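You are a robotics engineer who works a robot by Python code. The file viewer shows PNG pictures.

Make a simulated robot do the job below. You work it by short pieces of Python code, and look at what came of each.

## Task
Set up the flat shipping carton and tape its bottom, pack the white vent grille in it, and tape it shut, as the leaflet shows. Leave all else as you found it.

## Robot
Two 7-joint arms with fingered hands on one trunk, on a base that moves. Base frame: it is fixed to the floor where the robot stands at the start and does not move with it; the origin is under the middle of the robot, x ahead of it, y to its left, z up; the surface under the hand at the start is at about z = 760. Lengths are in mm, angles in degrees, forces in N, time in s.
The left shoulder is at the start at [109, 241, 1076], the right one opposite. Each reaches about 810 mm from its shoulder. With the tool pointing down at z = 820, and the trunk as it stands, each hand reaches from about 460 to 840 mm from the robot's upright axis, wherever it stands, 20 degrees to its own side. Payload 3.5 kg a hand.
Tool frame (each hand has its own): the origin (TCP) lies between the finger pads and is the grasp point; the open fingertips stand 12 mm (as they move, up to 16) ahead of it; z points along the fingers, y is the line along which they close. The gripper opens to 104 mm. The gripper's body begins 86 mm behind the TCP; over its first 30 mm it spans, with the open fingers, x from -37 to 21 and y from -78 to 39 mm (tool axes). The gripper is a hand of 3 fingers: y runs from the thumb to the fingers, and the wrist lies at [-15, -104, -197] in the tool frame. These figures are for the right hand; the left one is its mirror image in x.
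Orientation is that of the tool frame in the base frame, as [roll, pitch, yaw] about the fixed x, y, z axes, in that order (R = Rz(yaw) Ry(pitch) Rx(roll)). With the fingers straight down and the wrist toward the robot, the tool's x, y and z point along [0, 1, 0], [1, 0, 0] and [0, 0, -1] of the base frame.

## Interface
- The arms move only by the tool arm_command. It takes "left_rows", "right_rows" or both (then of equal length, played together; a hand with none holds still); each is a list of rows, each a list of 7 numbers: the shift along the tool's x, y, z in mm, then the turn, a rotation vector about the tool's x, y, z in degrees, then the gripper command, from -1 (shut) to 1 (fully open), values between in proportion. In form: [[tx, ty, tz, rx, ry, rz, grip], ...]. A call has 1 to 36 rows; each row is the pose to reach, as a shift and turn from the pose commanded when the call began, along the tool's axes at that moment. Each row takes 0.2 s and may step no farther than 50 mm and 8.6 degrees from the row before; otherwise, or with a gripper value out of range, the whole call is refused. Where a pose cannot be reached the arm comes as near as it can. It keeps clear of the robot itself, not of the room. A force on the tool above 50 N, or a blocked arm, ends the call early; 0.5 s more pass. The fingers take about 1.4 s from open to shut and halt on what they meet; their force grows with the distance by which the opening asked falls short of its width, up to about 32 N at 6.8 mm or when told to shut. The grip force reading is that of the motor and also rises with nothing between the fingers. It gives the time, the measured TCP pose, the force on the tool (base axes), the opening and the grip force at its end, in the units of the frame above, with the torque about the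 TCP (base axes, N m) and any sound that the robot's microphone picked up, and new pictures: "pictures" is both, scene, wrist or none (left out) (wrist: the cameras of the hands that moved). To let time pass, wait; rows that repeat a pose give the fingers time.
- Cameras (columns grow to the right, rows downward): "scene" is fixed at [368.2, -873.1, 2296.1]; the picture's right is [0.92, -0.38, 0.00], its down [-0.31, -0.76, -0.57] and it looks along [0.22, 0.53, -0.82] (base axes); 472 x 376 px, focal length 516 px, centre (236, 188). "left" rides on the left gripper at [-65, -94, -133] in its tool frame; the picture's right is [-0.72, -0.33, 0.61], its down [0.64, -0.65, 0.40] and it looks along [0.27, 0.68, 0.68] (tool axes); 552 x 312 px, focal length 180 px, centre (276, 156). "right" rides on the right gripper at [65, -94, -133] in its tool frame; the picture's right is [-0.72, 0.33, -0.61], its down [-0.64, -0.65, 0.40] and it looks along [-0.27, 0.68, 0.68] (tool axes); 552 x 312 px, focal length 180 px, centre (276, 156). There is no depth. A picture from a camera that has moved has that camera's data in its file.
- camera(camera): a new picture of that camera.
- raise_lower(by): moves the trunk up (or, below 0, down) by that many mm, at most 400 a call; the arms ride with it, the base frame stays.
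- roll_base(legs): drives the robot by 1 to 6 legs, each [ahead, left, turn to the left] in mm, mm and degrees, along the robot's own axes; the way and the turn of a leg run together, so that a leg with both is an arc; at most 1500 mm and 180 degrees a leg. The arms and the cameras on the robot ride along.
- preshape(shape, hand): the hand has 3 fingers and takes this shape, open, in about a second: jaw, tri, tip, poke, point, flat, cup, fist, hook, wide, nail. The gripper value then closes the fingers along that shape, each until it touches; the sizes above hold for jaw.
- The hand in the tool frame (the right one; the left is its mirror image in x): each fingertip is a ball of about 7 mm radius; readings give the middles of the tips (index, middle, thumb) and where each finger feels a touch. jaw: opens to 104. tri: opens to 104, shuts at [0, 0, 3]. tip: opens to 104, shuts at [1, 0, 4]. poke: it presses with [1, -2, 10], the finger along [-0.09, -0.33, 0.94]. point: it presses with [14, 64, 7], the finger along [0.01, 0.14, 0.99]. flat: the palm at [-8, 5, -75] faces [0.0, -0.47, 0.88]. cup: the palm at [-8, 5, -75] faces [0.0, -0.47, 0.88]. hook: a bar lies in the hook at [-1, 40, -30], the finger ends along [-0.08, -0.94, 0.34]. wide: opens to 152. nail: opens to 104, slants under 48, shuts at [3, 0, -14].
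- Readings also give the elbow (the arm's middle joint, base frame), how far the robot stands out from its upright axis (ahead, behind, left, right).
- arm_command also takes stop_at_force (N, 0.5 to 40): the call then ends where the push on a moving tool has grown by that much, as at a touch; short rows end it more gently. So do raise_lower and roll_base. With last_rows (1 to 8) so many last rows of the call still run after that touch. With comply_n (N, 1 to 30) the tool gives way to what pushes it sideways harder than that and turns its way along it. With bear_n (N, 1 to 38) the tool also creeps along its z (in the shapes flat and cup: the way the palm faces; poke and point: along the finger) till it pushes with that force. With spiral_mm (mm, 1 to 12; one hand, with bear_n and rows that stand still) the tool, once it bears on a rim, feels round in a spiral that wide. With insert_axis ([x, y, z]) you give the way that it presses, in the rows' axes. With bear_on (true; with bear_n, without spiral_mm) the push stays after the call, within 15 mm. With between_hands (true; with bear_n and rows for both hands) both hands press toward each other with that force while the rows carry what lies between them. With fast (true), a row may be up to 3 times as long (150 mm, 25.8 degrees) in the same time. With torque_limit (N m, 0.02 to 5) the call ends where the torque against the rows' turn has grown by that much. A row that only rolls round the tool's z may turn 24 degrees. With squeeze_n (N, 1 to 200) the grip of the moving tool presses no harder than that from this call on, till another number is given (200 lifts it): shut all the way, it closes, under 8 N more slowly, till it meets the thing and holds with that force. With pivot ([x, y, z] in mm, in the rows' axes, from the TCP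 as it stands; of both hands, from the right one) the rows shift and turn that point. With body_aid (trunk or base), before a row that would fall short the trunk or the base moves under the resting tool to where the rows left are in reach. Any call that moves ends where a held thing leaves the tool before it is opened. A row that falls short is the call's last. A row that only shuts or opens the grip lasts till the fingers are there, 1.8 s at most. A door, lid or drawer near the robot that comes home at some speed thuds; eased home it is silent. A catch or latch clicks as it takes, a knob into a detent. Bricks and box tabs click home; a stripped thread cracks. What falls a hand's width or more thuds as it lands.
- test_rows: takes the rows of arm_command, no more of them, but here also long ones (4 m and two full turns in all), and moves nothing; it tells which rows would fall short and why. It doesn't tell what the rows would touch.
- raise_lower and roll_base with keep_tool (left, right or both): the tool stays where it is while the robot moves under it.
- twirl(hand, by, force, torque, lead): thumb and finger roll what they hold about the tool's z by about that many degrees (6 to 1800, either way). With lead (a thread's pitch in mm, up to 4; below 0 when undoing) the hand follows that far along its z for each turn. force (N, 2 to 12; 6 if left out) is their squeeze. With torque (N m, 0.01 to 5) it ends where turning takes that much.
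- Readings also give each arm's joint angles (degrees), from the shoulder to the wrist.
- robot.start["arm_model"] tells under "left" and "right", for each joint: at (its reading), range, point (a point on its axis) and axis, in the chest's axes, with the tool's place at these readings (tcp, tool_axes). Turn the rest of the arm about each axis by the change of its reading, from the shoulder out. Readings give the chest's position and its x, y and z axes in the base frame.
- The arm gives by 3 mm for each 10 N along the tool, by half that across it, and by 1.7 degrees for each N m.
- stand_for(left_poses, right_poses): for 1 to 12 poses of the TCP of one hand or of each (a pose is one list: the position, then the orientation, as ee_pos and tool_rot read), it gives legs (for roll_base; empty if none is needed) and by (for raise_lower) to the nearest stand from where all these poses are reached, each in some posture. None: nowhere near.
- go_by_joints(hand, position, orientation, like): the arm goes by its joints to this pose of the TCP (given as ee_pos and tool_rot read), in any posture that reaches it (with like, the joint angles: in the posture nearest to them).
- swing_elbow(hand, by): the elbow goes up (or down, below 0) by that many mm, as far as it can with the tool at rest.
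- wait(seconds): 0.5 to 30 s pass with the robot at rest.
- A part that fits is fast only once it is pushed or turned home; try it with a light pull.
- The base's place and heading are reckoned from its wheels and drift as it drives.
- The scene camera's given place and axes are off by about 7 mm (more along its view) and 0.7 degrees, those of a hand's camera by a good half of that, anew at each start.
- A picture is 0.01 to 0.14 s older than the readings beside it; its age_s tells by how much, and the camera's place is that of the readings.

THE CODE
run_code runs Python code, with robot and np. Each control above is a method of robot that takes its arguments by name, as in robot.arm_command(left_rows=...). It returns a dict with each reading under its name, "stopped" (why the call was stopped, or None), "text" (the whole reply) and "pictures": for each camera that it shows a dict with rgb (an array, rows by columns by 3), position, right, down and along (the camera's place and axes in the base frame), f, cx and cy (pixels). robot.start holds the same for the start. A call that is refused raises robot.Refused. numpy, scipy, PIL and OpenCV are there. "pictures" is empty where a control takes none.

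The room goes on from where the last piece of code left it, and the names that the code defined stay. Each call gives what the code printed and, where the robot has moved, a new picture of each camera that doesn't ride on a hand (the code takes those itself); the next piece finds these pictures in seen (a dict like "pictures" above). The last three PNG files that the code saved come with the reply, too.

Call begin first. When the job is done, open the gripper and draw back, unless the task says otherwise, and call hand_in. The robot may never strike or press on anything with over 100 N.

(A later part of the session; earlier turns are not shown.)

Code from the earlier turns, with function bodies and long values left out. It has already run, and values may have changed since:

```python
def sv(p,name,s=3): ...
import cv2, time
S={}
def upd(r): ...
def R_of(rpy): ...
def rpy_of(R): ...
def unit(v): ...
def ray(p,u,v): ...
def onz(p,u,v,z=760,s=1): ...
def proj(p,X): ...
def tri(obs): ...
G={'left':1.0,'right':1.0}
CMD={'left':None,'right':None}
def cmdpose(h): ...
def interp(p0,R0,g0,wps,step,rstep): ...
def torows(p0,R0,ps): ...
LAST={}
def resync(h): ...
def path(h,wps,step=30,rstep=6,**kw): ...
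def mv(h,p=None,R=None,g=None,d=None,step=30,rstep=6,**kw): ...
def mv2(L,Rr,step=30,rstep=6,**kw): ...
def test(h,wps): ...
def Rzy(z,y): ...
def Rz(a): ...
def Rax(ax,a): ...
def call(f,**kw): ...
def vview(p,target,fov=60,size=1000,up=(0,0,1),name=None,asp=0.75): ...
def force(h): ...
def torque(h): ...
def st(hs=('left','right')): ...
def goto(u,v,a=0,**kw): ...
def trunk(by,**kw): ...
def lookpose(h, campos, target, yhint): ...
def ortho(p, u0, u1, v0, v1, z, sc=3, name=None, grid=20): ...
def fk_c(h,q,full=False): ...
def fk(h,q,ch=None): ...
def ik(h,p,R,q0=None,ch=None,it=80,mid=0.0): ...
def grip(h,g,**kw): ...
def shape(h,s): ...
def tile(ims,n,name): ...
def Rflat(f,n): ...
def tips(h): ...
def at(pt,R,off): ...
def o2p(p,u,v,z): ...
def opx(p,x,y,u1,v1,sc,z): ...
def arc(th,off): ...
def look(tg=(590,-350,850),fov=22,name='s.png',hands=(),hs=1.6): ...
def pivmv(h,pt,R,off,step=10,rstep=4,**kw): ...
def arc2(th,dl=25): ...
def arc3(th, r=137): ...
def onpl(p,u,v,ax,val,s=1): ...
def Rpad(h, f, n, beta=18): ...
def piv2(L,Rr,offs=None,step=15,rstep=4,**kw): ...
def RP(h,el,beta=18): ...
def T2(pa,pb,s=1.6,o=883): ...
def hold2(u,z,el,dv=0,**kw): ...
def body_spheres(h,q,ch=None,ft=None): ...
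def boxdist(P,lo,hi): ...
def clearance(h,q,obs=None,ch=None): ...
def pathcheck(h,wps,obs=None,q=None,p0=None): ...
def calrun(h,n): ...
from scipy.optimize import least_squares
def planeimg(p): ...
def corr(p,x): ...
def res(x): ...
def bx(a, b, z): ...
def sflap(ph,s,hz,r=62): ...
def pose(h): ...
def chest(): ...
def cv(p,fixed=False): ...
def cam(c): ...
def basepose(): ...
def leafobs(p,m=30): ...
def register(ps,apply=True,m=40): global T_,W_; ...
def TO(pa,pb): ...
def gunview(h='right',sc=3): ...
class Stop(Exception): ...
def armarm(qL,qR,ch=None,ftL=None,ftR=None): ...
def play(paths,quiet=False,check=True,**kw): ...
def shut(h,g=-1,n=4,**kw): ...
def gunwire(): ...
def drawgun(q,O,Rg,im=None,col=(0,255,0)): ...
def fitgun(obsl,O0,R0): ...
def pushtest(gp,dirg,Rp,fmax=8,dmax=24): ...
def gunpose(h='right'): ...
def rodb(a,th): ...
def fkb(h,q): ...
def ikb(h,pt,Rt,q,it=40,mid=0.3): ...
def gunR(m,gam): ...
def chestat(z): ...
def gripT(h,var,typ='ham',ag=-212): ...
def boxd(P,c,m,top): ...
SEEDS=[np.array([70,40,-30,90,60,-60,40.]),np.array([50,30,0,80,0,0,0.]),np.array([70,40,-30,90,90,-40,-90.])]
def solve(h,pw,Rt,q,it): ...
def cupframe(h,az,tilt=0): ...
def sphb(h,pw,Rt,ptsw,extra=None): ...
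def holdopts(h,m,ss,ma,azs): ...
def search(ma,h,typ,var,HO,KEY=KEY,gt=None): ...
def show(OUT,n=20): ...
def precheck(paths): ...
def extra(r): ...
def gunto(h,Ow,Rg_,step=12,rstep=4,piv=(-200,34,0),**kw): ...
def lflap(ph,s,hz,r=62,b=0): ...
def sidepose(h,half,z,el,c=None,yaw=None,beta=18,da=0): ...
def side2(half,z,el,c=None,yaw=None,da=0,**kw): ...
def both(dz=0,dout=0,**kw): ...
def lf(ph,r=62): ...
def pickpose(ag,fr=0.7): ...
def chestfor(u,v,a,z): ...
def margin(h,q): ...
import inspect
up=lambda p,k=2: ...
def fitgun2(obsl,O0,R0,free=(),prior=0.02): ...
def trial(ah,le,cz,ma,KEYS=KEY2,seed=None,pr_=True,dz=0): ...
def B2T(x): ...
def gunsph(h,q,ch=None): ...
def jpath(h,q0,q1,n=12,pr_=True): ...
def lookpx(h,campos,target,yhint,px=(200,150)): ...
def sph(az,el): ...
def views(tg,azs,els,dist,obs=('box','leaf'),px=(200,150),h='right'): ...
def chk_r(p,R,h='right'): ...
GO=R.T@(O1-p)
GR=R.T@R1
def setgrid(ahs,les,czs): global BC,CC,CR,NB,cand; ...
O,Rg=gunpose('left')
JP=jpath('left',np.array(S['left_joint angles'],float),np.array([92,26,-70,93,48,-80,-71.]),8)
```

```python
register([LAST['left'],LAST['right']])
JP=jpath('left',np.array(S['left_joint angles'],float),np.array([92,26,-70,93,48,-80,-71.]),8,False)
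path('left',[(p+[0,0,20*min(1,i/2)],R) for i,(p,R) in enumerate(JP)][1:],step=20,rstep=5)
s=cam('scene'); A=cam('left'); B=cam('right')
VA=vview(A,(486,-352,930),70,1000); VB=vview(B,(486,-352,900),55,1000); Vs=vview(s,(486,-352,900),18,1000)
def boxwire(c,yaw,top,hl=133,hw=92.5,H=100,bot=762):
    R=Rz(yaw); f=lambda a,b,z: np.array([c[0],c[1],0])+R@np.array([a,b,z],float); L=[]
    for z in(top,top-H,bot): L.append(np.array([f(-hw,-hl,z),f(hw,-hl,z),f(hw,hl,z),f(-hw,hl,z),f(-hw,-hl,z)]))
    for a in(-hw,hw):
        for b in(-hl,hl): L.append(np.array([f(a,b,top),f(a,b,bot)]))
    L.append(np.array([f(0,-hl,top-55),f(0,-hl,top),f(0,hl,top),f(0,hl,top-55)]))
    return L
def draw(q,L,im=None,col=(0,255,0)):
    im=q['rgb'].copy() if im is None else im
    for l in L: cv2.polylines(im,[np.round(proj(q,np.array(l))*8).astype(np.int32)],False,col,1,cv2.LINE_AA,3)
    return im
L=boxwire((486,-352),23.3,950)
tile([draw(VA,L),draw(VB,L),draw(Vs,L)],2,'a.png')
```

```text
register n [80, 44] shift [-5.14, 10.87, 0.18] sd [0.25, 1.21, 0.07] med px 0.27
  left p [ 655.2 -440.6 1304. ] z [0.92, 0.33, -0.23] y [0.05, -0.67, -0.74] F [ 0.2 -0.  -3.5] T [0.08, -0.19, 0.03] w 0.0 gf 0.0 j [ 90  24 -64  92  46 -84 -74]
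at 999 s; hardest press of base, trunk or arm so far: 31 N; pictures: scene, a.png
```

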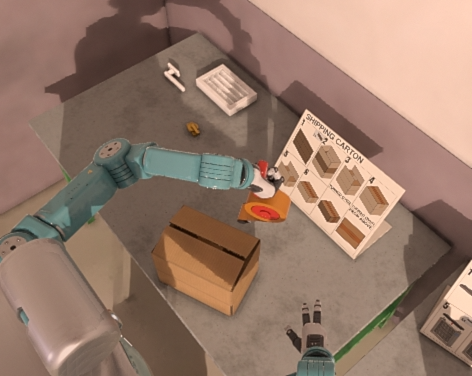

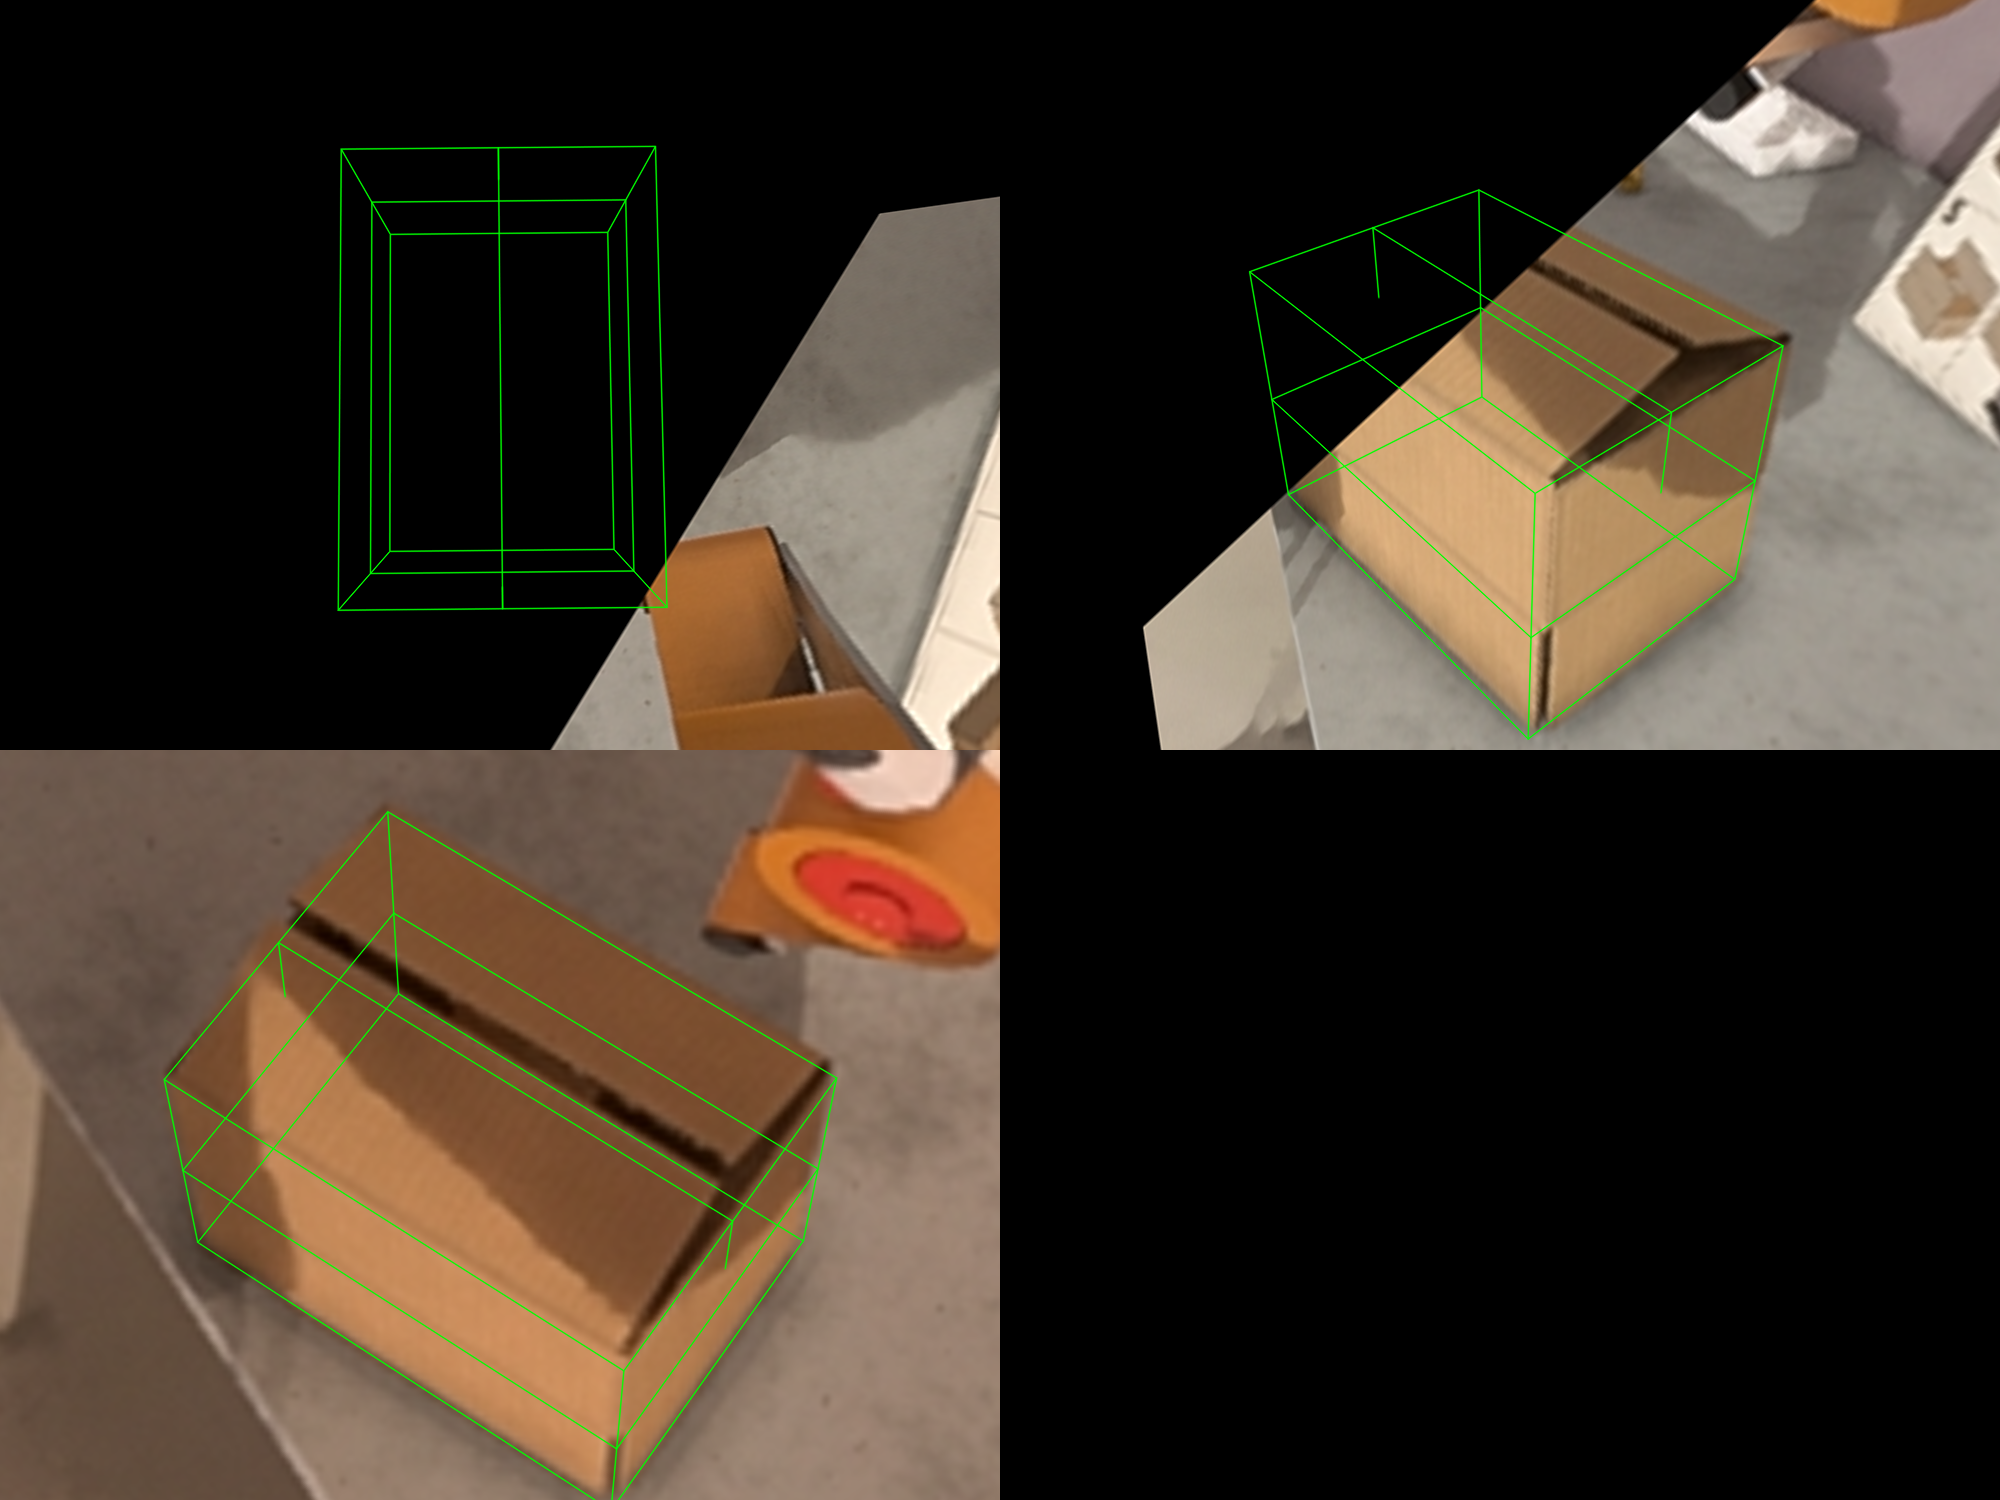

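```python
mv('left',d=[0,60,0])
VW=views(np.array([486,-352,930.]),(-80,-100,-130,-155),(35,55),330,px=(170,140))
```

```text
left p [ 655.2 -380.5 1302.9] z [0.92, 0.33, -0.23] y [0.06, -0.67, -0.74] F [-0.6  0.2 -3.4] T [0.08, -0.18, 0.02] w 0.0 gf 0.1 j [ 89  34 -63  96  50 -81 -78]
-80 35 (49, 122, 182, 63, array([  62.,   13.,  -60.,   76.,  112.,  -70., -158.]))
-80 55 (34, 41, 39, 120, array([  78.,   -9.,  -64.,   52.,   99.,  -72., -116.]))
-100 35 (58, 69, 204, 66, array([ 52.,  19., -57.,  78.,  76., -42., -14.]))
-100 55 (55, 59, 67, 124, array([ 76.,  -1., -69.,  73.,  80., -58., -73.]))
-130 35 (57, 81, 164, 102, array([ 53.,  19., -72., 118.,  13., -55.,   3.]))
-130 55 (57, 89, 182, 67, array([ 56.,  13., -64., 108.,  30., -88.,  68.]))
-155 35 (56, 133, 140, 91, array([ 65.,  -5., -92., 113.,  -4., -90.,  14.]))
-155 55 (46, 72, 80, 123, array([ 78., -10., -80.,  90.,  30., -83.,   9.]))
at 1000 s; hardest press of base, trunk or arm so far: 31 N; pictures: scene
```

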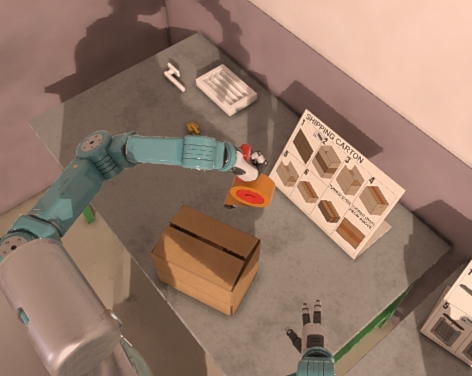

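```python
mv('right',*VW[-100,35][5:7]); A=cam('right')
mv('right',*VW[-130,35][5:7]); B=cam('right')
VA=vview(A,(486,-352,890),70,1000,asp=1); VB=vview(B,(486,-352,890),70,1000,asp=1)
L=boxwire((491,-349),23.3,950)
tile([VA['rgb'],VB['rgb']],2,'a.png');tile([draw(VA,L),draw(VB,L)],2,'b.png')
```

```text
right p [ 547.  -530.4 1014. ] z [-0.01, 0.43, -0.9] y [0.61, 0.72, 0.34] F [-0.5 -0.1  0.5] T [-0.0, -0.05, 0.0] w 59.9 gf 0.1 j [ 51  18 -55  78  75 -44 -15]
  right p [ 463.3 -472.6 1097.8] z [0.69, 0.15, -0.71] y [0.13, 0.93, 0.33] F [0.1 0.5 0.3] T [0.02, 0.03, 0.0] w 59.9 gf 0.1 j [ 48  18 -67 118  14 -56  -3]
at 1005 s; hardest press of base, trunk or arm so far: 31 N; pictures: scene, a.png, b.png
```

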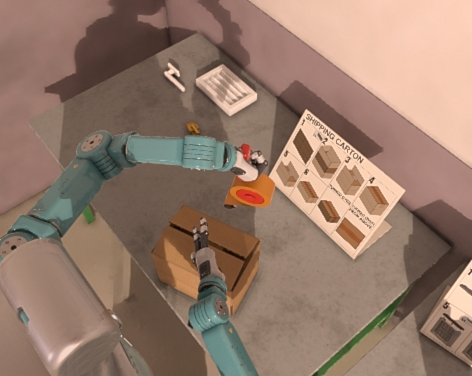

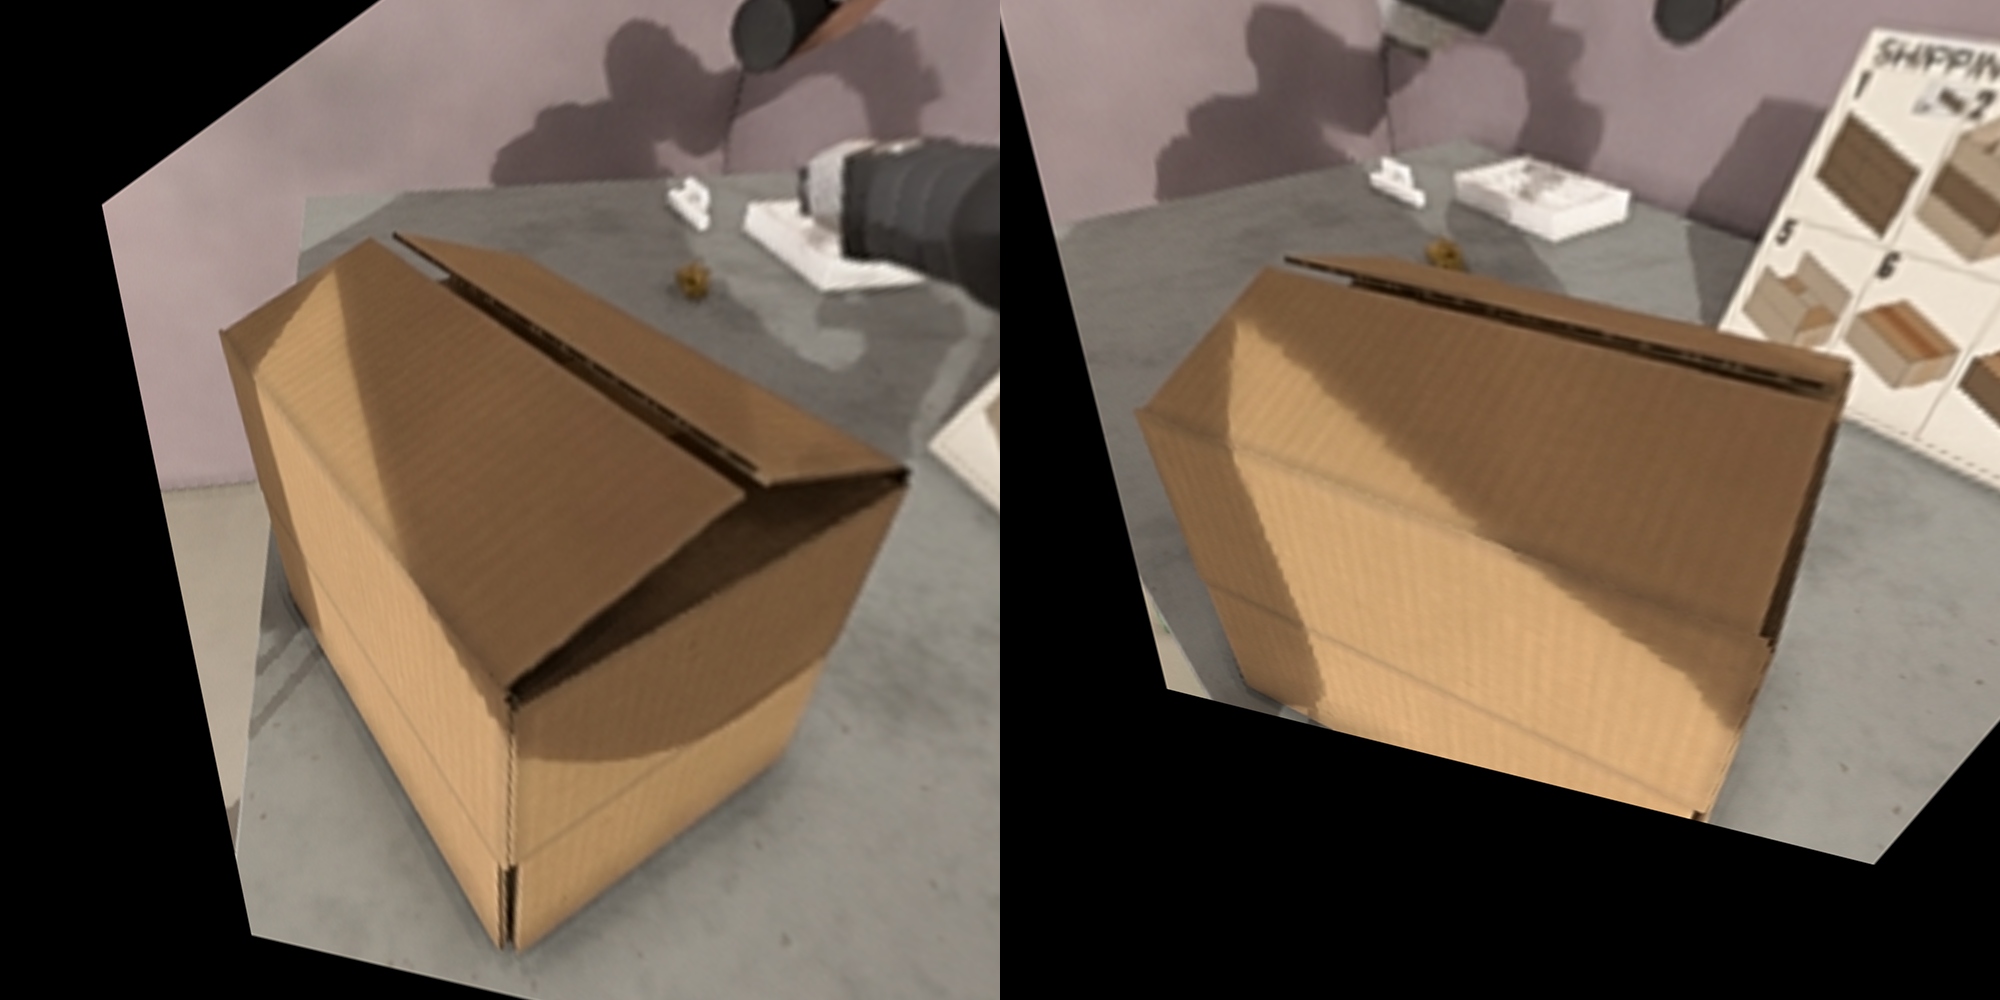

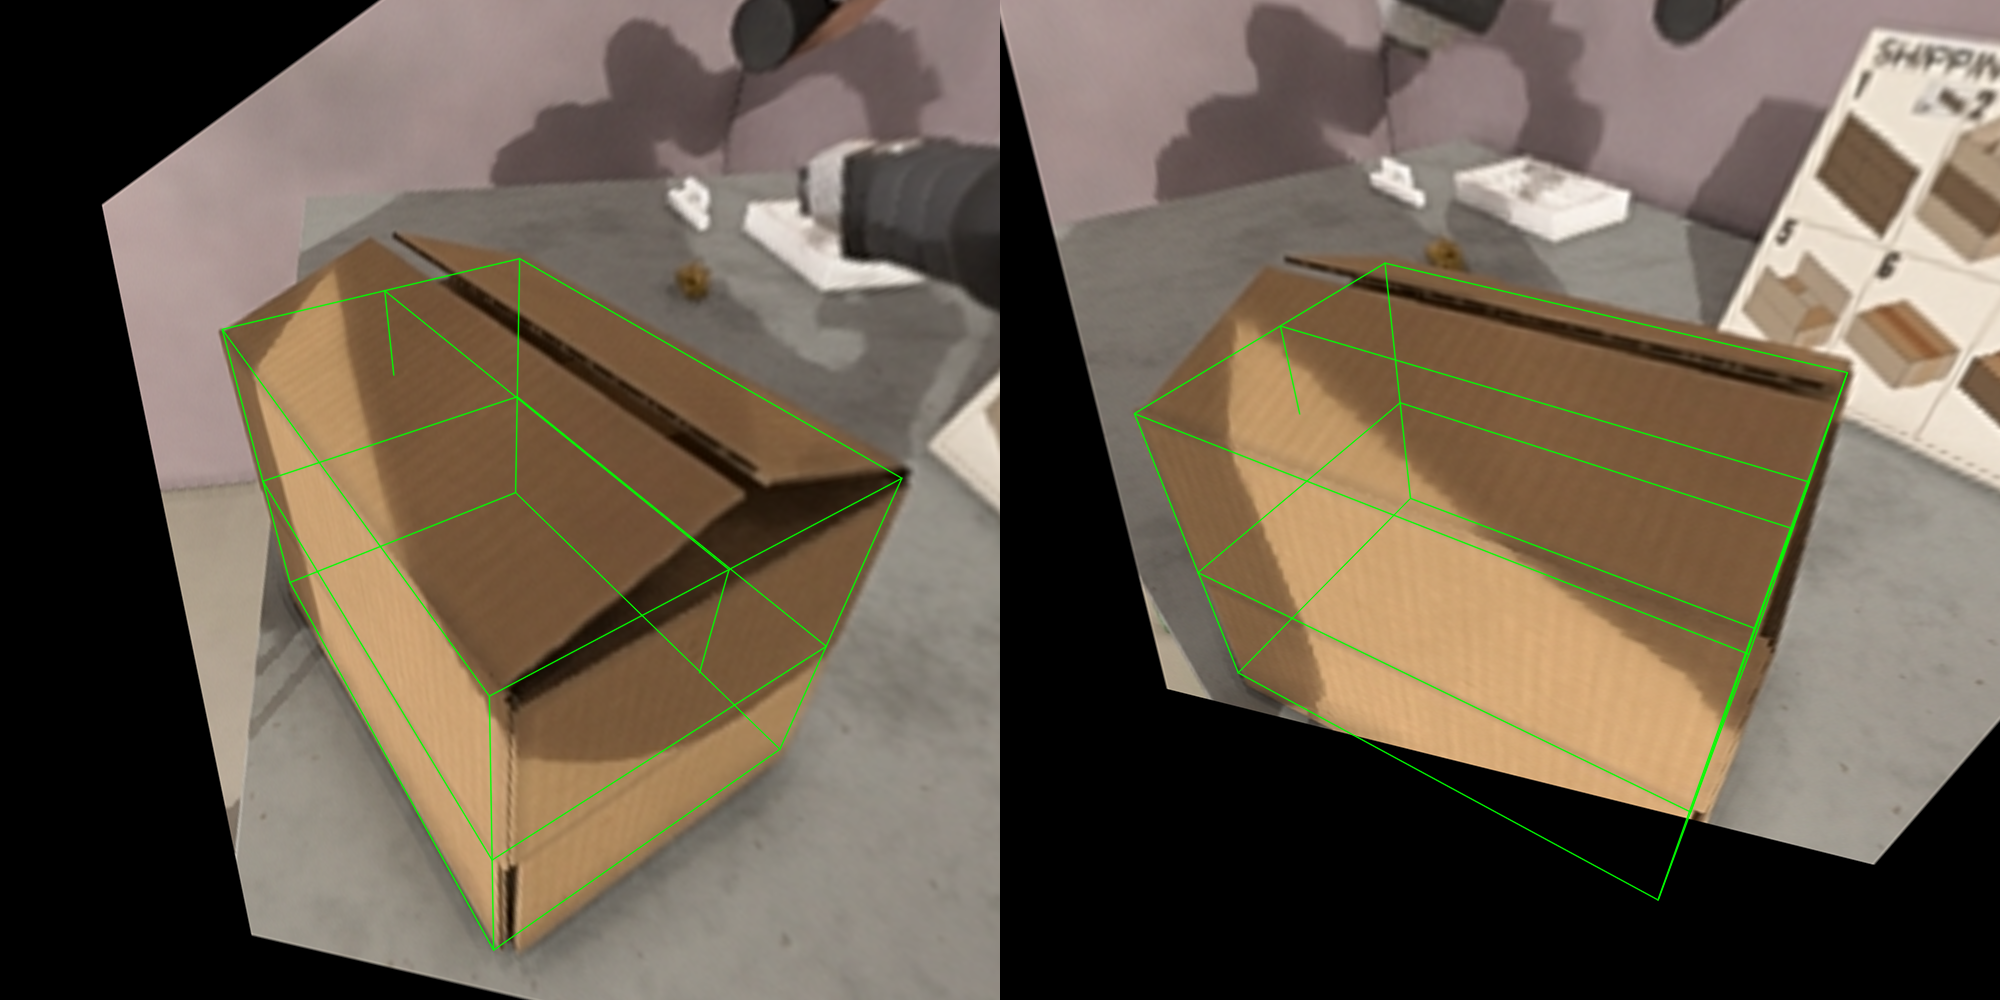

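```python
for n,a,b in(('nr',(513,697),(770,640)),('nl',(220,330),(136,411)),('fr',(908,472),(851,363)),('fl',(524,254),(390,258)),('nr2',(510,866),(700,814)),('nl2',(268,490),(205,582)),('tipnl',(371,238),(267,266)),('tipnr',(746,494),(832,402)),('tipfl',(394,233),(284,258)),('tipfr',(768,486),(838,386))):
    print(n,tri([(VA,*a),(VB,*b)]))
print(onz(VA,511,953,762),onz(VA,783,755,762))
def fitbox(ob,x0,fix=()):
    # ob: (view,(sa,sb,dz),px) ; x: cu,cv,yaw,top,hw,hl,skew
    def X(x,k):
        z=762 if k[2]=='t' else x[3]+k[2]
        return np.array([x[0],x[1],z])+Rz(x[2])@np.array([k[0]*x[4],k[1]*x[5]+k[0]*x[4]*np.radians(x[6]),0])
    w=np.array([.01,.01,.01,.02,.05,.05,.05]); 
    for i in fix: w[i]=5
    rs=lambda x: np.concatenate([(proj(q,X(x,k))-px)*np.linalg.norm(X(x,k)-q['position'])/q['f'] for q,k,px in ob]+[(x-x0)*w])
    s=least_squares(rs,np.array(x0,float),loss='soft_l1'); print('res',np.round(s.fun[:-7],1)); print('box',np.round(s.x,1)); return s.x
xb=fitbox([(VA,(-1,-1,0),(513,697)),(VB,(-1,-1,0),(770,640)),(VA,(-1,1,0),(220,330)),(VB,(-1,1,0),(136,411)),(VA,(1,-1,0),(908,472)),(VB,(1,-1,0),(851,363)),(VA,(1,1,0),(524,254)),(VA,(-1,-1,'t'),(511,953)),(VA,(1,-1,'t'),(783,755))],np.array([491,-349,23.3,950,92.5,133,0]))
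```

```text
nr (array([ 465.2, -510.1,  952.6]), [0.8, 0.8])
nl (array([ 353.9, -268. ,  952.4]), [0.8, 0.8])
fr (array([ 630.2, -434.5,  953.4]), [0.7, 0.7])
fl (array([ 525.7, -193.4,  953.5]), [0.2, 0.2])
nr2 (array([ 465.2, -508.6,  842.7]), [0.8, 0.8])
nl2 (array([ 355.1, -263.8,  842.3]), [0.5, 0.5])
tipnl (array([ 434.7, -237.3,  984.9]), [1.3, 1.3])
tipnr (array([ 542.6, -470.5,  983.9]), [2.0, 2.0])
tipfl (array([ 447.1, -228.8,  983.5]), [0.8, 0.8])
tipfr (array([ 551. , -467.3,  984.6]), [2.9, 2.9])
[ 466.3 -510.3  762. ] [ 628.8 -438.4  762. ]
res [-0.1 -1.2  0.3  0.6  0.3 -1.3  0.9  0.3  0.9 -0.6  0.6  0.9 -5.7  0.8 -1.6  0.2  0.1 -4. ]
box [ 492.6 -352.    24.6  953.4   91.1  132.5   -0.1]
at 1005 s; hardest press of base, trunk or arm so far: 31 N; pictures: none, as the robot has not moved
```

```python
TB=dict(c=np.array([493.,-352,0]),yaw=24.5,top=953.,hl=132.7,hw=91.)
def mvec(): return Rz(TB['yaw']+90)@np.array([1,0,0.])
def nvec(): return Rz(TB['yaw'])@np.array([1,0,0.])
def PB(s_,dz=0,a=0): return TB['c']+mvec()*s_+nvec()*a+np.array([0,0,TB['top']+dz])
def gtool(s_,dz,g,a=0):
    Rt=gunR(mvec(),g)@GR.T; return PB(s_,dz,a)-Rt@GO,Rt
def htool(s_,dz,daz=0,a=4,tilt=0):
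    Rt,c=cupframe('right',TB['yaw']+daz); Rt=Rax(mvec(),tilt)@Rt; return PB(s_,dz+7,a)-Rt@c,Rt
def clear2(qL,qR):
    Gs,Gr=gunsph('left',qL); P,r,t=body_spheres('right',qR); D=np.linalg.norm(P[:,None]-Gs[None],axis=2)-r[:,None]-Gr[None]
    return D.min(),armarm(qL,qR)[0]
KS=[(-190,100,-15),(-185,-55,-20),(-145,-55,-20),(-145,0,-20),(-125,12,-5),(-80,12,0),(-40,12,5),(0,12,8),(50,12,15),(90,12,25),(133,12,38),(145,-5,55),(145,-60,62),(160,-60,28)]
q=np.array(S['left_joint angles'],float); QL=[]
for k in KS:
    q,e1,e2_=ik('left',*gtool(*k),q,it=60,mid=0.3); QL.append(q); print(k,np.round(q),round(e1),round(margin('left',q)))
for s_ in (100,60,20,-60,-90):
    for daz in (-30,-15,0,15):
        qR,e1,e2_=ik('right',*htool(s_,0,daz),SEEDS[0],it=60,mid=0.3)
        print(s_,daz,np.round(qR),round(e1),[round(min(clear2(q,qR))) for q in QL])
```

```text
(-190, 100, -15) [ 98.  -7. -79.  49.  61. -73. -88.] 0 16
(-185, -55, -20) [ 83. -16. -86.  33.  53. -60. -90.] 0 7
(-145, -55, -20) [ 81.  -3. -86.  56.  49. -66. -82.] 0 20
(-145, 0, -20) [ 87.  -2. -84.  58.  54. -71. -83.] 0 21
(-125, 12, -5) [ 85.  22. -80.  92.  49. -68. -69.] 0 45
(-80, 12, 0) [ 83.  36. -77. 107.  48. -65. -66.] 0 37
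(-40, 12, 5) [ 78.  49. -74. 118.  48. -59. -66.] 0 26
(0, 12, 8) [ 75.  61. -71. 124.  50. -53. -68.] 0 20
(50, 12, 15) [ 68.  80. -69. 129.  56. -34. -73.] 0 15
(90, 12, 25) [  57.   98.  -69.  128.   99.   -7. -115.] 0 16
(133, 12, 38) [ 149.  129. -138.  116.  121.  -43. -152.] 0 9
(145, -5, 55) [ 160.  145. -137.   95.  133.  -66. -169.] 0 2
(145, -60, 62) [ 168.  145. -139.   78.  134.  -77. -170.] 26 2
(160, -60, 28) [ 159.  138. -145.  116.  100.  -53. -148.] 0 2
100 -30 [ 51. -21. -85.  64.  10. -75.  52.] 34 [121, 46, 44, 76, 104, 72, 33, -7, -27, -1, 24, 31, 43, 36]
100 -15 [ 56. -18. -86.  65.  21. -62.  37.] 0 [118, 35, 35, 67, 92, 98, 64, 27, -13, -24, 7, 17, 33, 10]
100 0 [ 58. -15. -85.  61.  35. -51.  15.] 0 [124, 31, 28, 66, 87, 73, 36, 7, -23, -22, 5, 14, 40, 11]
100 15 [ 62. -17. -84.  49.  58. -43. -16.] 0 [100, 18, 17, 60, 64, 29, -2, -27, -35, -20, 0, 8, 35, 9]
60 -30 [ 54. -17. -87.  70.  14. -73.  52.] 0 [116, 39, 40, 71, 100, 67, 28, -8, -27, 0, 27, 38, 55, 33]
60 -15 [ 55. -11. -84.  71.  22. -62.  35.] 0 [125, 38, 35, 72, 97, 64, 27, -7, -24, 4, 38, 49, 65, 42]
60 0 [ 58.  -9. -82.  67.  36. -52.  12.] 0 [114, 29, 28, 67, 84, 43, 10, -15, -22, 2, 39, 50, 72, 45]
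60 15 [ 61. -11. -81.  55.  58. -45. -19.] 0 [73, 20, 19, 64, 40, 5, -24, -38, -20, -2, 32, 43, 66, 40]
20 -30 [ 54. -10. -85.  76.  14. -73.  50.] 0 [126, 39, 42, 76, 72, 28, -8, -22, 0, 25, 64, 75, 91, 66]
20 -15 [ 55.  -5. -81.  76.  23. -62.  31.] 0 [115, 35, 36, 74, 69, 27, -7, -21, 4, 36, 75, 86, 102, 76]
20 0 [ 57.  -3. -79.  71.  38. -52.   7.] 0 [83, 30, 27, 69, 55, 16, -13, -22, 2, 36, 77, 88, 108, 79]
20 15 [ 61.  -5. -78.  58.  60. -46. -24.] 0 [47, 20, 18, 59, 15, -19, -38, -32, -2, 30, 70, 82, 102, 74]
-60 -30 [ 52.   2. -79.  85.  16. -71.  43.] 0 [69, 37, 43, 19, -4, -22, -5, 9, 51, 99, 141, 153, 168, 139]
-60 -15 [ 53.   6. -75.  83.  26. -60.  22.] 0 [50, 32, 36, 20, -3, -21, -9, 12, 62, 110, 152, 164, 178, 150]
-60 0 [ 56.   7. -73.  75.  43. -52.  -3.] 0 [25, 24, 25, 20, -2, -23, -15, 15, 70, 112, 155, 167, 184, 154]
-60 15 [ 59.   3. -71.  61.  65. -49. -35.] 0 [-3, 10, -14, 2, -30, -40, -19, 17, 67, 106, 149, 161, 178, 148]
-90 -30 [ 52.   6. -76.  87.  17. -70.  40.] 0 [46, 37, 32, -4, -20, -14, 1, 25, 75, 128, 170, 182, 197, 168]
-90 -15 [ 53.  10. -73.  84.  28. -59.  19.] 0 [28, 32, 35, -1, -18, -15, 2, 33, 87, 139, 181, 193, 208, 179]
-90 0 [ 55.  10. -71.  75.  46. -51.  -8.] 0 [8, 24, 15, 3, -25, -24, 2, 39, 93, 142, 185, 196, 213, 183]
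-90 15 [ 59.   6. -69.  61.  68. -50. -40.] 0 [-14, -9, -24, -18, -43, -33, 3, 43, 93, 136, 178, 190, 207, 177]
at 1005 s; hardest press of base, trunk or arm so far: 31 N; pictures: none, as the robot has not moved
```

```python
b=basepose(); Rt,c=cupframe('right',b[2]+20)
mv('right',d=[-30,-90,30]); mv('right',B2T([450,-230,1100]),Rt)
trunk(110); print(np.round(chest()[1],3))
def gpath(keys,step=8,rstep=2.5,dz=0):
    # keys: (s,dz,gamma[,a]) ; interpolates about the roller
    p0,R0=cmdpose('left'); a0=p0+R0@GO; wps=[]
    for k in keys:
        p,R=gtool(k[0],k[1]+dz,*k[2:]); wps.append((p+R@GO,R))
    for f in (1,1.3,1.7,2.2,3):
        ps=[(a-R@GO,R,g) for a,R,g in interp(a0,R0,G['left'],wps,step/f,rstep/f)]
        if max(np.linalg.norm(x[0]-y[0]) for x,y in zip([(p0,)]+ps[:-1],ps))<45: break
    return ps
def gstate():
    O,Rg=gunpose('left'); d=O-PB(0); m=mvec(); F=force('left')-FB['left']
    return np.array([d@m,d[2],np.degrees(np.arctan2(-Rg[:,0]@m,-Rg[2,0])),d@nvec()]),np.array([F@m,F[2],F@nvec()])
FB={'left':np.array([0,0,-3.9]),'right':np.zeros(3)}
for k in KS:
    play({'left':gpath([k],20,4,110)},quiet=True,check=False); print(k,np.round(gstate()[0],1),np.round(S['left_joint angles']),np.round(S['left_elbow'])[2])
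```

```text
right p [ 432.5 -562.8 1127.2] z [0.69, 0.16, -0.71] y [0.13, 0.93, 0.33] F [0.3 0.2 1.2] T [0.01, 0.01, -0.03] w 59.9 gf 0.2 j [ 48  36 -61 135  22 -56  -2]
  right p [ 458.7 -792.2 1100.4] z [0.16, -0.07, -0.99] y [0.55, 0.83, 0.03] F [ 0.3  0.  -0.9] T [-0.01, 0.01, -0.02] w 59.9 gf 0.0 j [ 57  64 -52 119  77 -62 -13]
chest [  29.6 -547.1 1432.9] [-526.0, 228.0]
[[ 1.  0.  0.]
 [-0.  1. -0.]
 [-0. -0.  1.]]
(-190, 100, -15) [-190.4  210.   -14.9    0. ] [ 93. -11. -70.  41.  54. -74. -95.] 1452.0
(-185, -55, -20) [-186.3   53.9  -19.5    0.4] [ 81. -22. -83.  18.  55. -55. -99.] 1388.0
(-145, -55, -20) [-146.2   55.1  -19.5    0.2] [ 80.  -5. -86.  50.  50. -64. -85.] 1376.0
(-145, 0, -20) [-145.9  110.8  -19.5    1.3] [ 84.  -4. -82.  53.  53. -70. -86.] 1401.0
(-125, 12, -5) [-123.1  122.3   -5.1   -0.9] [ 83.  21. -79.  88.  49. -66. -72.] 1397.0
(-80, 12, 0) [-76.9 124.5  -0.1   1.3] [ 80.  35. -76. 104.  48. -64. -69.] 1389.0
(-40, 12, 5) [-38.2 123.9   4.8  -1. ] [ 76.  48. -73. 114.  49. -58. -68.] 1382.0
(0, 12, 8) [  0.5 123.2   8.    0.3] [ 73.  59. -71. 121.  51. -52. -70.] 1386.0
(50, 12, 15) [ 52.8 124.6  14.8   0.6] [ 67.  78. -69. 126.  58. -34. -76.] 1404.0
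(90, 12, 25) [ 92.6 122.7  24.7   0.2] [  61.   95.  -74.  125.  100.   -9. -117.] 1440.0
(133, 12, 38) [133.5 122.6  37.7   1.8] [ 127.  114. -134.  114.  150.  -29. -174.] 1353.0
(145, -5, 55) [146.4 106.3  54.5  -1. ] [ 156.  140. -141.   94.  140.  -61. -173.] 1225.0
   >> left hand out of reach, approached as far as the arm can: row 2 (row 2: joint 2, 7 at its end (1 is at the shoulder); short by 18.0 mm and 2.0 degrees)
(145, -60, 62) [146.4  80.7  57.5   0.2] [ 164.  147. -139.   86.  133.  -70. -173.] 1192.0
(160, -60, 28) [160.9  53.4  28.2  -1. ] [ 161.  138. -147.  114.   98.  -55. -147.] 1226.0
at 1030 s; hardest press of base, trunk or arm so far: 31 N; pictures: scene
```

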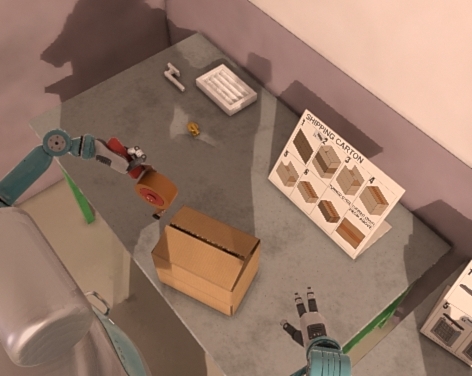

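```python
for k in [(145,-5,55),(133,12,38),(90,12,25),(50,12,15),(0,12,8),(-40,12,5)]:
    play({'left':gpath([k],20,4,110)},quiet=True,check=False); print(k,np.round(gstate()[0],1),np.round(S['left_joint angles']),np.round(S['left_elbow'])[2])
def simpath(keys,q,ch,dz=0,n_per=None,mid=0.0,pr_=False):
    out=[]; k0=np.array(keys[0],float); q,_,_=ik('left',*gtool(k0[0],k0[1]+dz,k0[2]),q,ch,it=30); mm=99; emax=0
    for k1 in keys[1:]:
        k1=np.array(k1,float); n=int(max(np.abs(k1-k0)[:2].max()/12,abs(k1[2]-k0[2])/3,1))
        for i in range(1,n+1):
            k=k0+(k1-k0)*i/n; q,e1,e2_=ik('left',*gtool(k[0],k[1]+dz,k[2]),q,ch,it=12); mm=min(mm,margin('left',q)); emax=max(emax,e1)
        k0=k1; out.append(q)
        if pr_: print(k1,np.round(q),round(fk('left',q,ch)[2][3][2]))
    return mm,emax,out
b=basepose(); q0=np.array([76,48,-73,114,49,-58,-68.])
print(simpath(KS[6:],q0,chestfor(*b,1323),pr_=True)[:2])
```

```text
(145, -5, 55) [147.5 107.6  55.2  -1.2] [ 161.  144. -138.   93.  133.  -65. -169.] 1205.0
(133, 12, 38) [135.4 124.3  38.2  -0.4] [ 150.  128. -141.  114.  121.  -44. -152.] 1275.0
(90, 12, 25) [ 91.3 125.8  25.2  -1.1] [ 130.   98. -137.  125.   93.  -17. -112.] 1402.0
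(50, 12, 15) [ 50.3 126.8  15.3  -2. ] [ 113.   77. -120.  127.   53.  -26.  -63.] 1452.0
(0, 12, 8) [ -2.  125.7   8.4  -0.3] [ 110.   58. -114.  121.   48.  -37.  -51.] 1475.0
(-40, 12, 5) [-39.8 124.5   5.5   0.5] [ 110.   46. -114.  115.   49.  -40.  -47.] 1491.0
[ 0. 12.  8.] [ 72.  60. -72. 123.  50. -52. -68.] 1278
[50. 12. 15.] [ 67.  79. -71. 128.  56. -34. -73.] 1299
[90. 12. 25.] [  60.   96.  -74.  127.   98.   -8. -115.] 1333
[133.  12.  38.] [ 129.  118. -135.  115.  143.  -32. -169.] 1229
[145.  -5.  55.] [ 158.  144. -138.   94.  135.  -65. -170.] 1100
[145. -60.  62.] [ 165.  145. -139.   78.  134.  -76. -170.] 1089
[160. -60.  28.] [ 161.  142. -145.  115.   96.  -59. -147.] 1099
(2.0, 25.19616406199147)
at 1039 s; hardest press of base, trunk or arm so far: 31 N; pictures: scene
```

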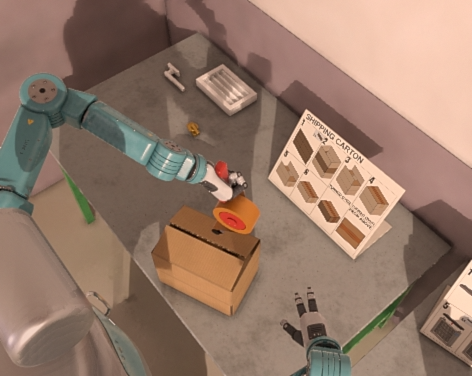

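```python
def swivel(h,q,p,R,ch,dzE):
    # null-space motion until the elbow has risen by dzE
    c,C=ch; z0=fk(h,q,ch)[2][3][2]
    for it in range(200):
        T,RR,pts,ax=fk_c(h,q,True); J=np.vstack([np.cross(ax,T-pts).T/300,ax.T]); nv=np.linalg.svd(J)[2][-1]
        z=fk(h,q,ch)[2][3][2]; g=fk(h,q+nv,ch)[2][3][2]-z; e=z0+dzE-z
        if abs(e)<1 or abs(g)<0.05: break
        q,_,_=ik(h,p,R,q+nv*np.clip(e/g,-3,3),ch,it=5)
    return q
RES=[]
for cz in (1260,1323,1380):
    ch=chestfor(*b,cz); qs,_,_=ik('left',*gtool(-40,12,5),q0,ch)
    for de in (-90,-60,-30,0,50,100):
        q=swivel('left',qs,*gtool(-40,12,5),ch,de)
        for gs in ((8,15,25,38),(15,30,40,48),(5,8,12,20),(25,40,45,50)):
            keys=[(-40,12,5),(0,12,gs[0]),(50,12,gs[1]),(90,12,gs[2]),(133,12,gs[3]),(145,-5,55),(145,-60,62),(160,-60,28)]
            mm,em,o=simpath(keys,q,ch); o=np.array(o); RES.append((mm,cz,de,gs,em,o))
            if mm>8: print(cz,de,round(fk('left',q,ch)[2][3][2]),gs,round(mm),round(em),'j5',np.round(o[:,4]),'j6',np.round(o[:,5]))
```

```text
1260 -90 1149 (5, 8, 12, 20) 8 0 j5 [ 53.  62.  73.  88. 121. 125.  96.] j6 [-82. -74. -58. -58. -73. -81. -64.]
1260 -60 1179 (15, 30, 40, 48) 13 0 j5 [60. 81. 67. 61. 59. 56. 59.] j6 [-60.   6.  41.  61.  72.  82.  33.]
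1260 -60 1179 (25, 40, 45, 50) 13 0 j5 [63. 60. 56. 53. 53. 54. 46.] j6 [-37.  21.  40.  57.  67.  80.  26.]
1260 -30 1209 (25, 40, 45, 50) 13 0 j5 [61. 70. 63. 59. 58. 56. 56.] j6 [-32.  27.  46.  62.  71.  81.  31.]
1323 -90 1184 (8, 15, 25, 38) 15 0 j5 [48. 60. 58. 55. 54. 51. 50.] j6 [-68. -47.   2.  41.  70.  82.  27.]
1323 -90 1184 (15, 30, 40, 48) 16 0 j5 [51. 49. 49. 48. 50. 55. 39.] j6 [-56.  -1.  29.  52.  68.  84.  23.]
1323 -90 1184 (5, 8, 12, 20) 15 0 j5 [47. 55. 65. 76. 57. 48. 60.] j6 [-72. -62. -43.  14.  73.  80.  32.]
1323 -60 1214 (8, 15, 25, 38) 15 0 j5 [49. 58. 77. 64. 57. 48. 59.] j6 [-62. -40.   5.  47.  73.  80.  32.]
1323 -60 1214 (15, 30, 40, 48) 16 0 j5 [51. 48. 48. 47. 50. 55. 38.] j6 [-50.  -1.  28.  52.  67.  85.  23.]
1323 -60 1214 (25, 40, 45, 50) 17 0 j5 [51. 59. 53. 51. 51. 54. 43.] j6 [-28.  22.  40.  57.  68.  84.  25.]
1323 -30 1244 (15, 30, 40, 48) 16 0 j5 [50. 52. 50. 49. 51. 54. 41.] j6 [-45.  -1.  29.  53.  68.  84.  24.]
1323 -30 1244 (25, 40, 45, 50) 12 1 j5 [46. 44. 37. 36. 42. 62. 18.] j6 [-24.  17.  33.  49.  63.  90.  20.]
1323 0 1274 (15, 30, 40, 48) 16 0 j5 [49. 59. 52. 50. 51. 53. 43.] j6 [-41.  -1.  30.  54.  68.  84.  25.]
1323 50 1323 (15, 30, 40, 48) 16 0 j5 [45. 73. 47. 47. 49. 55. 38.] j6 [-36.  -3.  28.  51.  67.  85.  23.]
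1380 -90 1214 (8, 15, 25, 38) 18 0 j5 [42. 51. 70. 51. 51. 49. 48.] j6 [-60. -38.   2.  40.  72.  87.  28.]
1380 -90 1214 (5, 8, 12, 20) 17 0 j5 [40. 48. 55. 47. 51. 49. 48.] j6 [-64. -53. -35.   3.  72.  87.  28.]
1380 -60 1244 (8, 15, 25, 38) 18 0 j5 [42. 47. 56. 46. 51. 56. 46.] j6 [-54. -32.   1.  37.  72.  90.  27.]
1380 -60 1244 (5, 8, 12, 20) 17 0 j5 [41. 47. 52. 63. 50. 41. 52.] j6 [-59. -47. -30.   4.  72.  84.  30.]
1380 -30 1274 (8, 15, 25, 38) 18 0 j5 [41. 44. 47. 43. 51. 61. 44.] j6 [-50. -29.   1.  36.  72.  92.  27.]
1380 -30 1274 (15, 30, 40, 48) 13 0 j5 [39.  4.  2.  3.  6.  2. -1.] j6 [-38.   0.  23.  43.  57.  76.  21.]
1380 -30 1274 (5, 8, 12, 20) 17 0 j5 [41. 45. 50. 72. 50. 37. 54.] j6 [-55. -43. -28.   6.  72.  82.  31.]
1380 -30 1274 (25, 40, 45, 50) 11 0 j5 [31.  8.  8.  8. 10.  5.  4.] j6 [-19.  15.  31.  46.  58.  76.  21.]
1380 0 1304 (8, 15, 25, 38) 18 0 j5 [40. 41. 40. 40. 52. 64. 42.] j6 [-46. -27.   1.  35.  73.  94.  26.]
1380 0 1304 (15, 30, 40, 48) 19 0 j5 [ 36. -16. -18. -15. -12. -12. -23.] j6 [-35.   0.  24.  44.  58.  77.  22.]
1380 0 1304 (25, 40, 45, 50) 19 0 j5 [ 23. -10. -10.  -8.  -6.  -7. -16.] j6 [-17.  15.  31.  46.  57.  76.  21.]
1380 50 1354 (8, 15, 25, 38) 18 0 j5 [37. 35. 35. 37. 52. 68. 40.] j6 [-40. -24.   1.  34.  73.  96.  26.]
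1380 50 1354 (15, 30, 40, 48) 15 0 j5 [  30.  -89. -114. -121. -131. -149. -122.] j6 [-31.  -4. -42. -63. -71. -80. -33.]
1380 50 1354 (25, 40, 45, 50) 20 0 j5 [ 12. -45. -40. -34. -31. -29. -51.] j6 [-16.  20.  37.  52.  62.  80.  29.]
1380 100 1404 (8, 15, 25, 38) 18 0 j5 [31. 28. 38. 38. 52. 67. 41.] j6 [-35. -22.   1.  34.  73.  96.  26.]
1380 100 1404 (15, 30, 40, 48) 19 0 j5 [  22.  -89. -127. -130. -129. -126. -134.] j6 [-28.  -6. -34. -57. -72. -89. -28.]
1380 100 1404 (25, 40, 45, 50) 20 0 j5 [   1. -119. -125. -128. -129. -134. -130.] j6 [-15. -27. -45. -62. -72. -85. -29.]
at 1039 s; hardest press of base, trunk or arm so far: 31 N; pictures: none, as the robot has not moved
```

```python
ch=chestfor(*b,1350); qs,_,_=ik('left',*gtool(-40,12,5),q0,ch)
for de in (-120,-100,-80,-60,-40,-20):
    q=swivel('left',qs,*gtool(-40,12,5),ch,de)
    for gs in ((6,10,15,25),(8,14,22,32)):
        keys=[(-40,12,5),(0,12,gs[0]),(50,12,gs[1]),(90,12,gs[2]),(133,12,gs[3]),(145,-5,55),(145,-60,62),(160,-60,28)]
        mm,em,o=simpath(keys,q,ch); o=np.array(o)
        print(de,round(fk('left',q,ch)[2][3][2]),gs,round(mm),round(em),'j5',np.round(o[:,4]),'j6',np.round(o[:,5]))
print(simpath([(-40,12,5),(-125,12,-5),(-145,0,-15),(-145,-55,-15),(-165,-55,-15),(-165,30,-15)],qs,ch,pr_=True)[:2])
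```

```text
-120 1168 (6, 10, 15, 25) 2 8 j5 [ 42.  52.  65.  96. 127.  86.  67.] j6 [ -73.  -63.  -47.  -39.  -71. -113. -104.]
-120 1168 (8, 14, 22, 32) 2 8 j5 [ 43.  56.  77. 109. 127.  86.  67.] j6 [ -71.  -56.  -35.  -42.  -71. -113. -104.]
-100 1188 (6, 10, 15, 25) 16 0 j5 [44. 53. 63. 50. 52. 51. 48.] j6 [-69. -56. -33.  14.  71.  84.  27.]
-100 1188 (8, 14, 22, 32) 16 0 j5 [45. 55. 52. 48. 52. 52. 46.] j6 [-66. -48.  -5.  26.  70.  85.  26.]
-80 1208 (6, 10, 15, 25) 16 0 j5 [45. 53. 61. 65. 54. 45. 55.] j6 [-65. -51. -28.  20.  72.  82.  30.]
-80 1208 (8, 14, 22, 32) 16 0 j5 [45. 54. 57. 54. 52. 49. 50.] j6 [-62. -42.  -6.  29.  71.  84.  28.]
-60 1228 (6, 10, 15, 25) 16 0 j5 [45. 52. 60. 71. 54. 43. 58.] j6 [-61. -47. -26.  23.  72.  81.  32.]
-60 1228 (8, 14, 22, 32) 16 0 j5 [46. 53. 63. 60. 53. 46. 53.] j6 [-58. -38.  -7.  32.  72.  82.  29.]
-40 1248 (6, 10, 15, 25) 2 34 j5 [ 46.  51.  59. 147. 132. 132.  96.] j6 [-58. -44. -25. -11. -67. -78. -60.]
-40 1248 (8, 14, 22, 32) 16 0 j5 [46. 52. 66. 58. 53. 47. 52.] j6 [-55. -36.  -8.  31.  71.  83.  29.]
-20 1268 (6, 10, 15, 25) 2 34 j5 [ 46.  51.  58. 146. 132. 132.  96.] j6 [-55. -42. -24. -11. -67. -78. -60.]
-20 1268 (8, 14, 22, 32) 16 0 j5 [46. 51. 67. 60. 53. 46. 53.] j6 [-52. -34.  -9.  32.  72.  82.  29.]
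[-125.   12.   -5.] [ 78.  21. -80.  90.  45. -66. -70.] 1296
[-145.    0.  -15.] [ 80.   5. -83.  67.  49. -67. -78.] 1303
[-145.  -55.  -15.] [ 75.   4. -86.  64.  45. -62. -77.] 1275
[-165.  -55.  -15.] [ 76.  -1. -86.  56.  46. -60. -79.] 1277
[-165.   30.  -15.] [ 83.  -0. -82.  61.  52. -69. -81.] 1320
(21.609848184953897, 0.0017991995845620529)
at 1039 s; hardest press of base, trunk or arm so far: 31 N; pictures: none, as the robot has not moved
```

```python
trunk(27); play({'left':gpath([(-40,12,5)],20,4,110)},quiet=True,check=False)
call('swing_elbow',hand='left',by=1330-S['left_elbow'][2]); print(S['left_elbow'],S['left_joint angles'])
K2=[(0,12,8),(50,12,14),(90,12,22),(133,12,32),(145,-5,55),(145,-60,62),(160,-60,28)]
for k in K2:
    play({'left':gpath([k],10,3,110)},quiet=True,check=False); print(k,np.round(gstate()[0],1),np.round(S['left_joint angles']),np.round(S['left_elbow'])[2],np.round(force('left'),1),np.round(torque('left'),2))
```

```text
chest [  27.4 -546.7 1458.5] [-554.0, 201.0]
[293.3, -64.7, 1334.3] [55.7, 41.3, -52.2, 113.0, 43.1, -65.6, -80.2]
(0, 12, 8) [  1.9 121.6   7.9   0.4] [ 50.  52. -48. 120.  47. -58. -81.] 1344.0 [ 0.5 -0.2 -3.4] [ 0.1 -0.2  0. ]
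(50, 12, 14) [ 51.7 122.3  13.8  -1.2] [ 40.  71. -42. 125.  56. -40. -82.] 1380.0 [-0.4  0.1 -4.4] [ 0.2 -0.1  0. ]
(90, 12, 22) [ 90.  123.4  21.7  -0.3] [ 30.  91. -44. 124.  75. -10. -94.] 1457.0 [ 0.6 -0.8 -5.3] [ 0.2 -0.1 -0. ]
(133, 12, 32) [134.6 122.8  31.7   0.9] [ 120.  107. -133.  117.  148.  -21. -174.] 1405.0 [ 0.5  0.4 -3.9] [ 0.2 -0.1 -0. ]
(145, -5, 55) [147.5 104.2  54.3   0.6] [ 162.  145. -141.   89.  132.  -67. -173.] 1227.0 [ 0.   0.5 -4.1] [ 0.3 -0.   0. ]
   >> left hand out of reach, approached as far as the arm can: row 2 (row 2: joint 2, 7 at its end (1 is at the shoulder); short by 14.0 mm and 1.0 degrees)
(145, -60, 62) [147.8  97.7  55.4  -1.7] [ 164.  146. -141.   86.  131.  -69. -174.] 1222.0 [-0.8  0.6 -3.5] [ 0.4 -0.1 -0. ]
(160, -60, 28) [160.   51.9  28.2   1. ] [ 165.  146. -147.  111.   93.  -60. -152.] 1220.0 [ 0.1  0.1 -4. ] [ 0.2 -0.1  0. ]
at 1053 s; hardest press of base, trunk or arm so far: 31 N; pictures: scene
```

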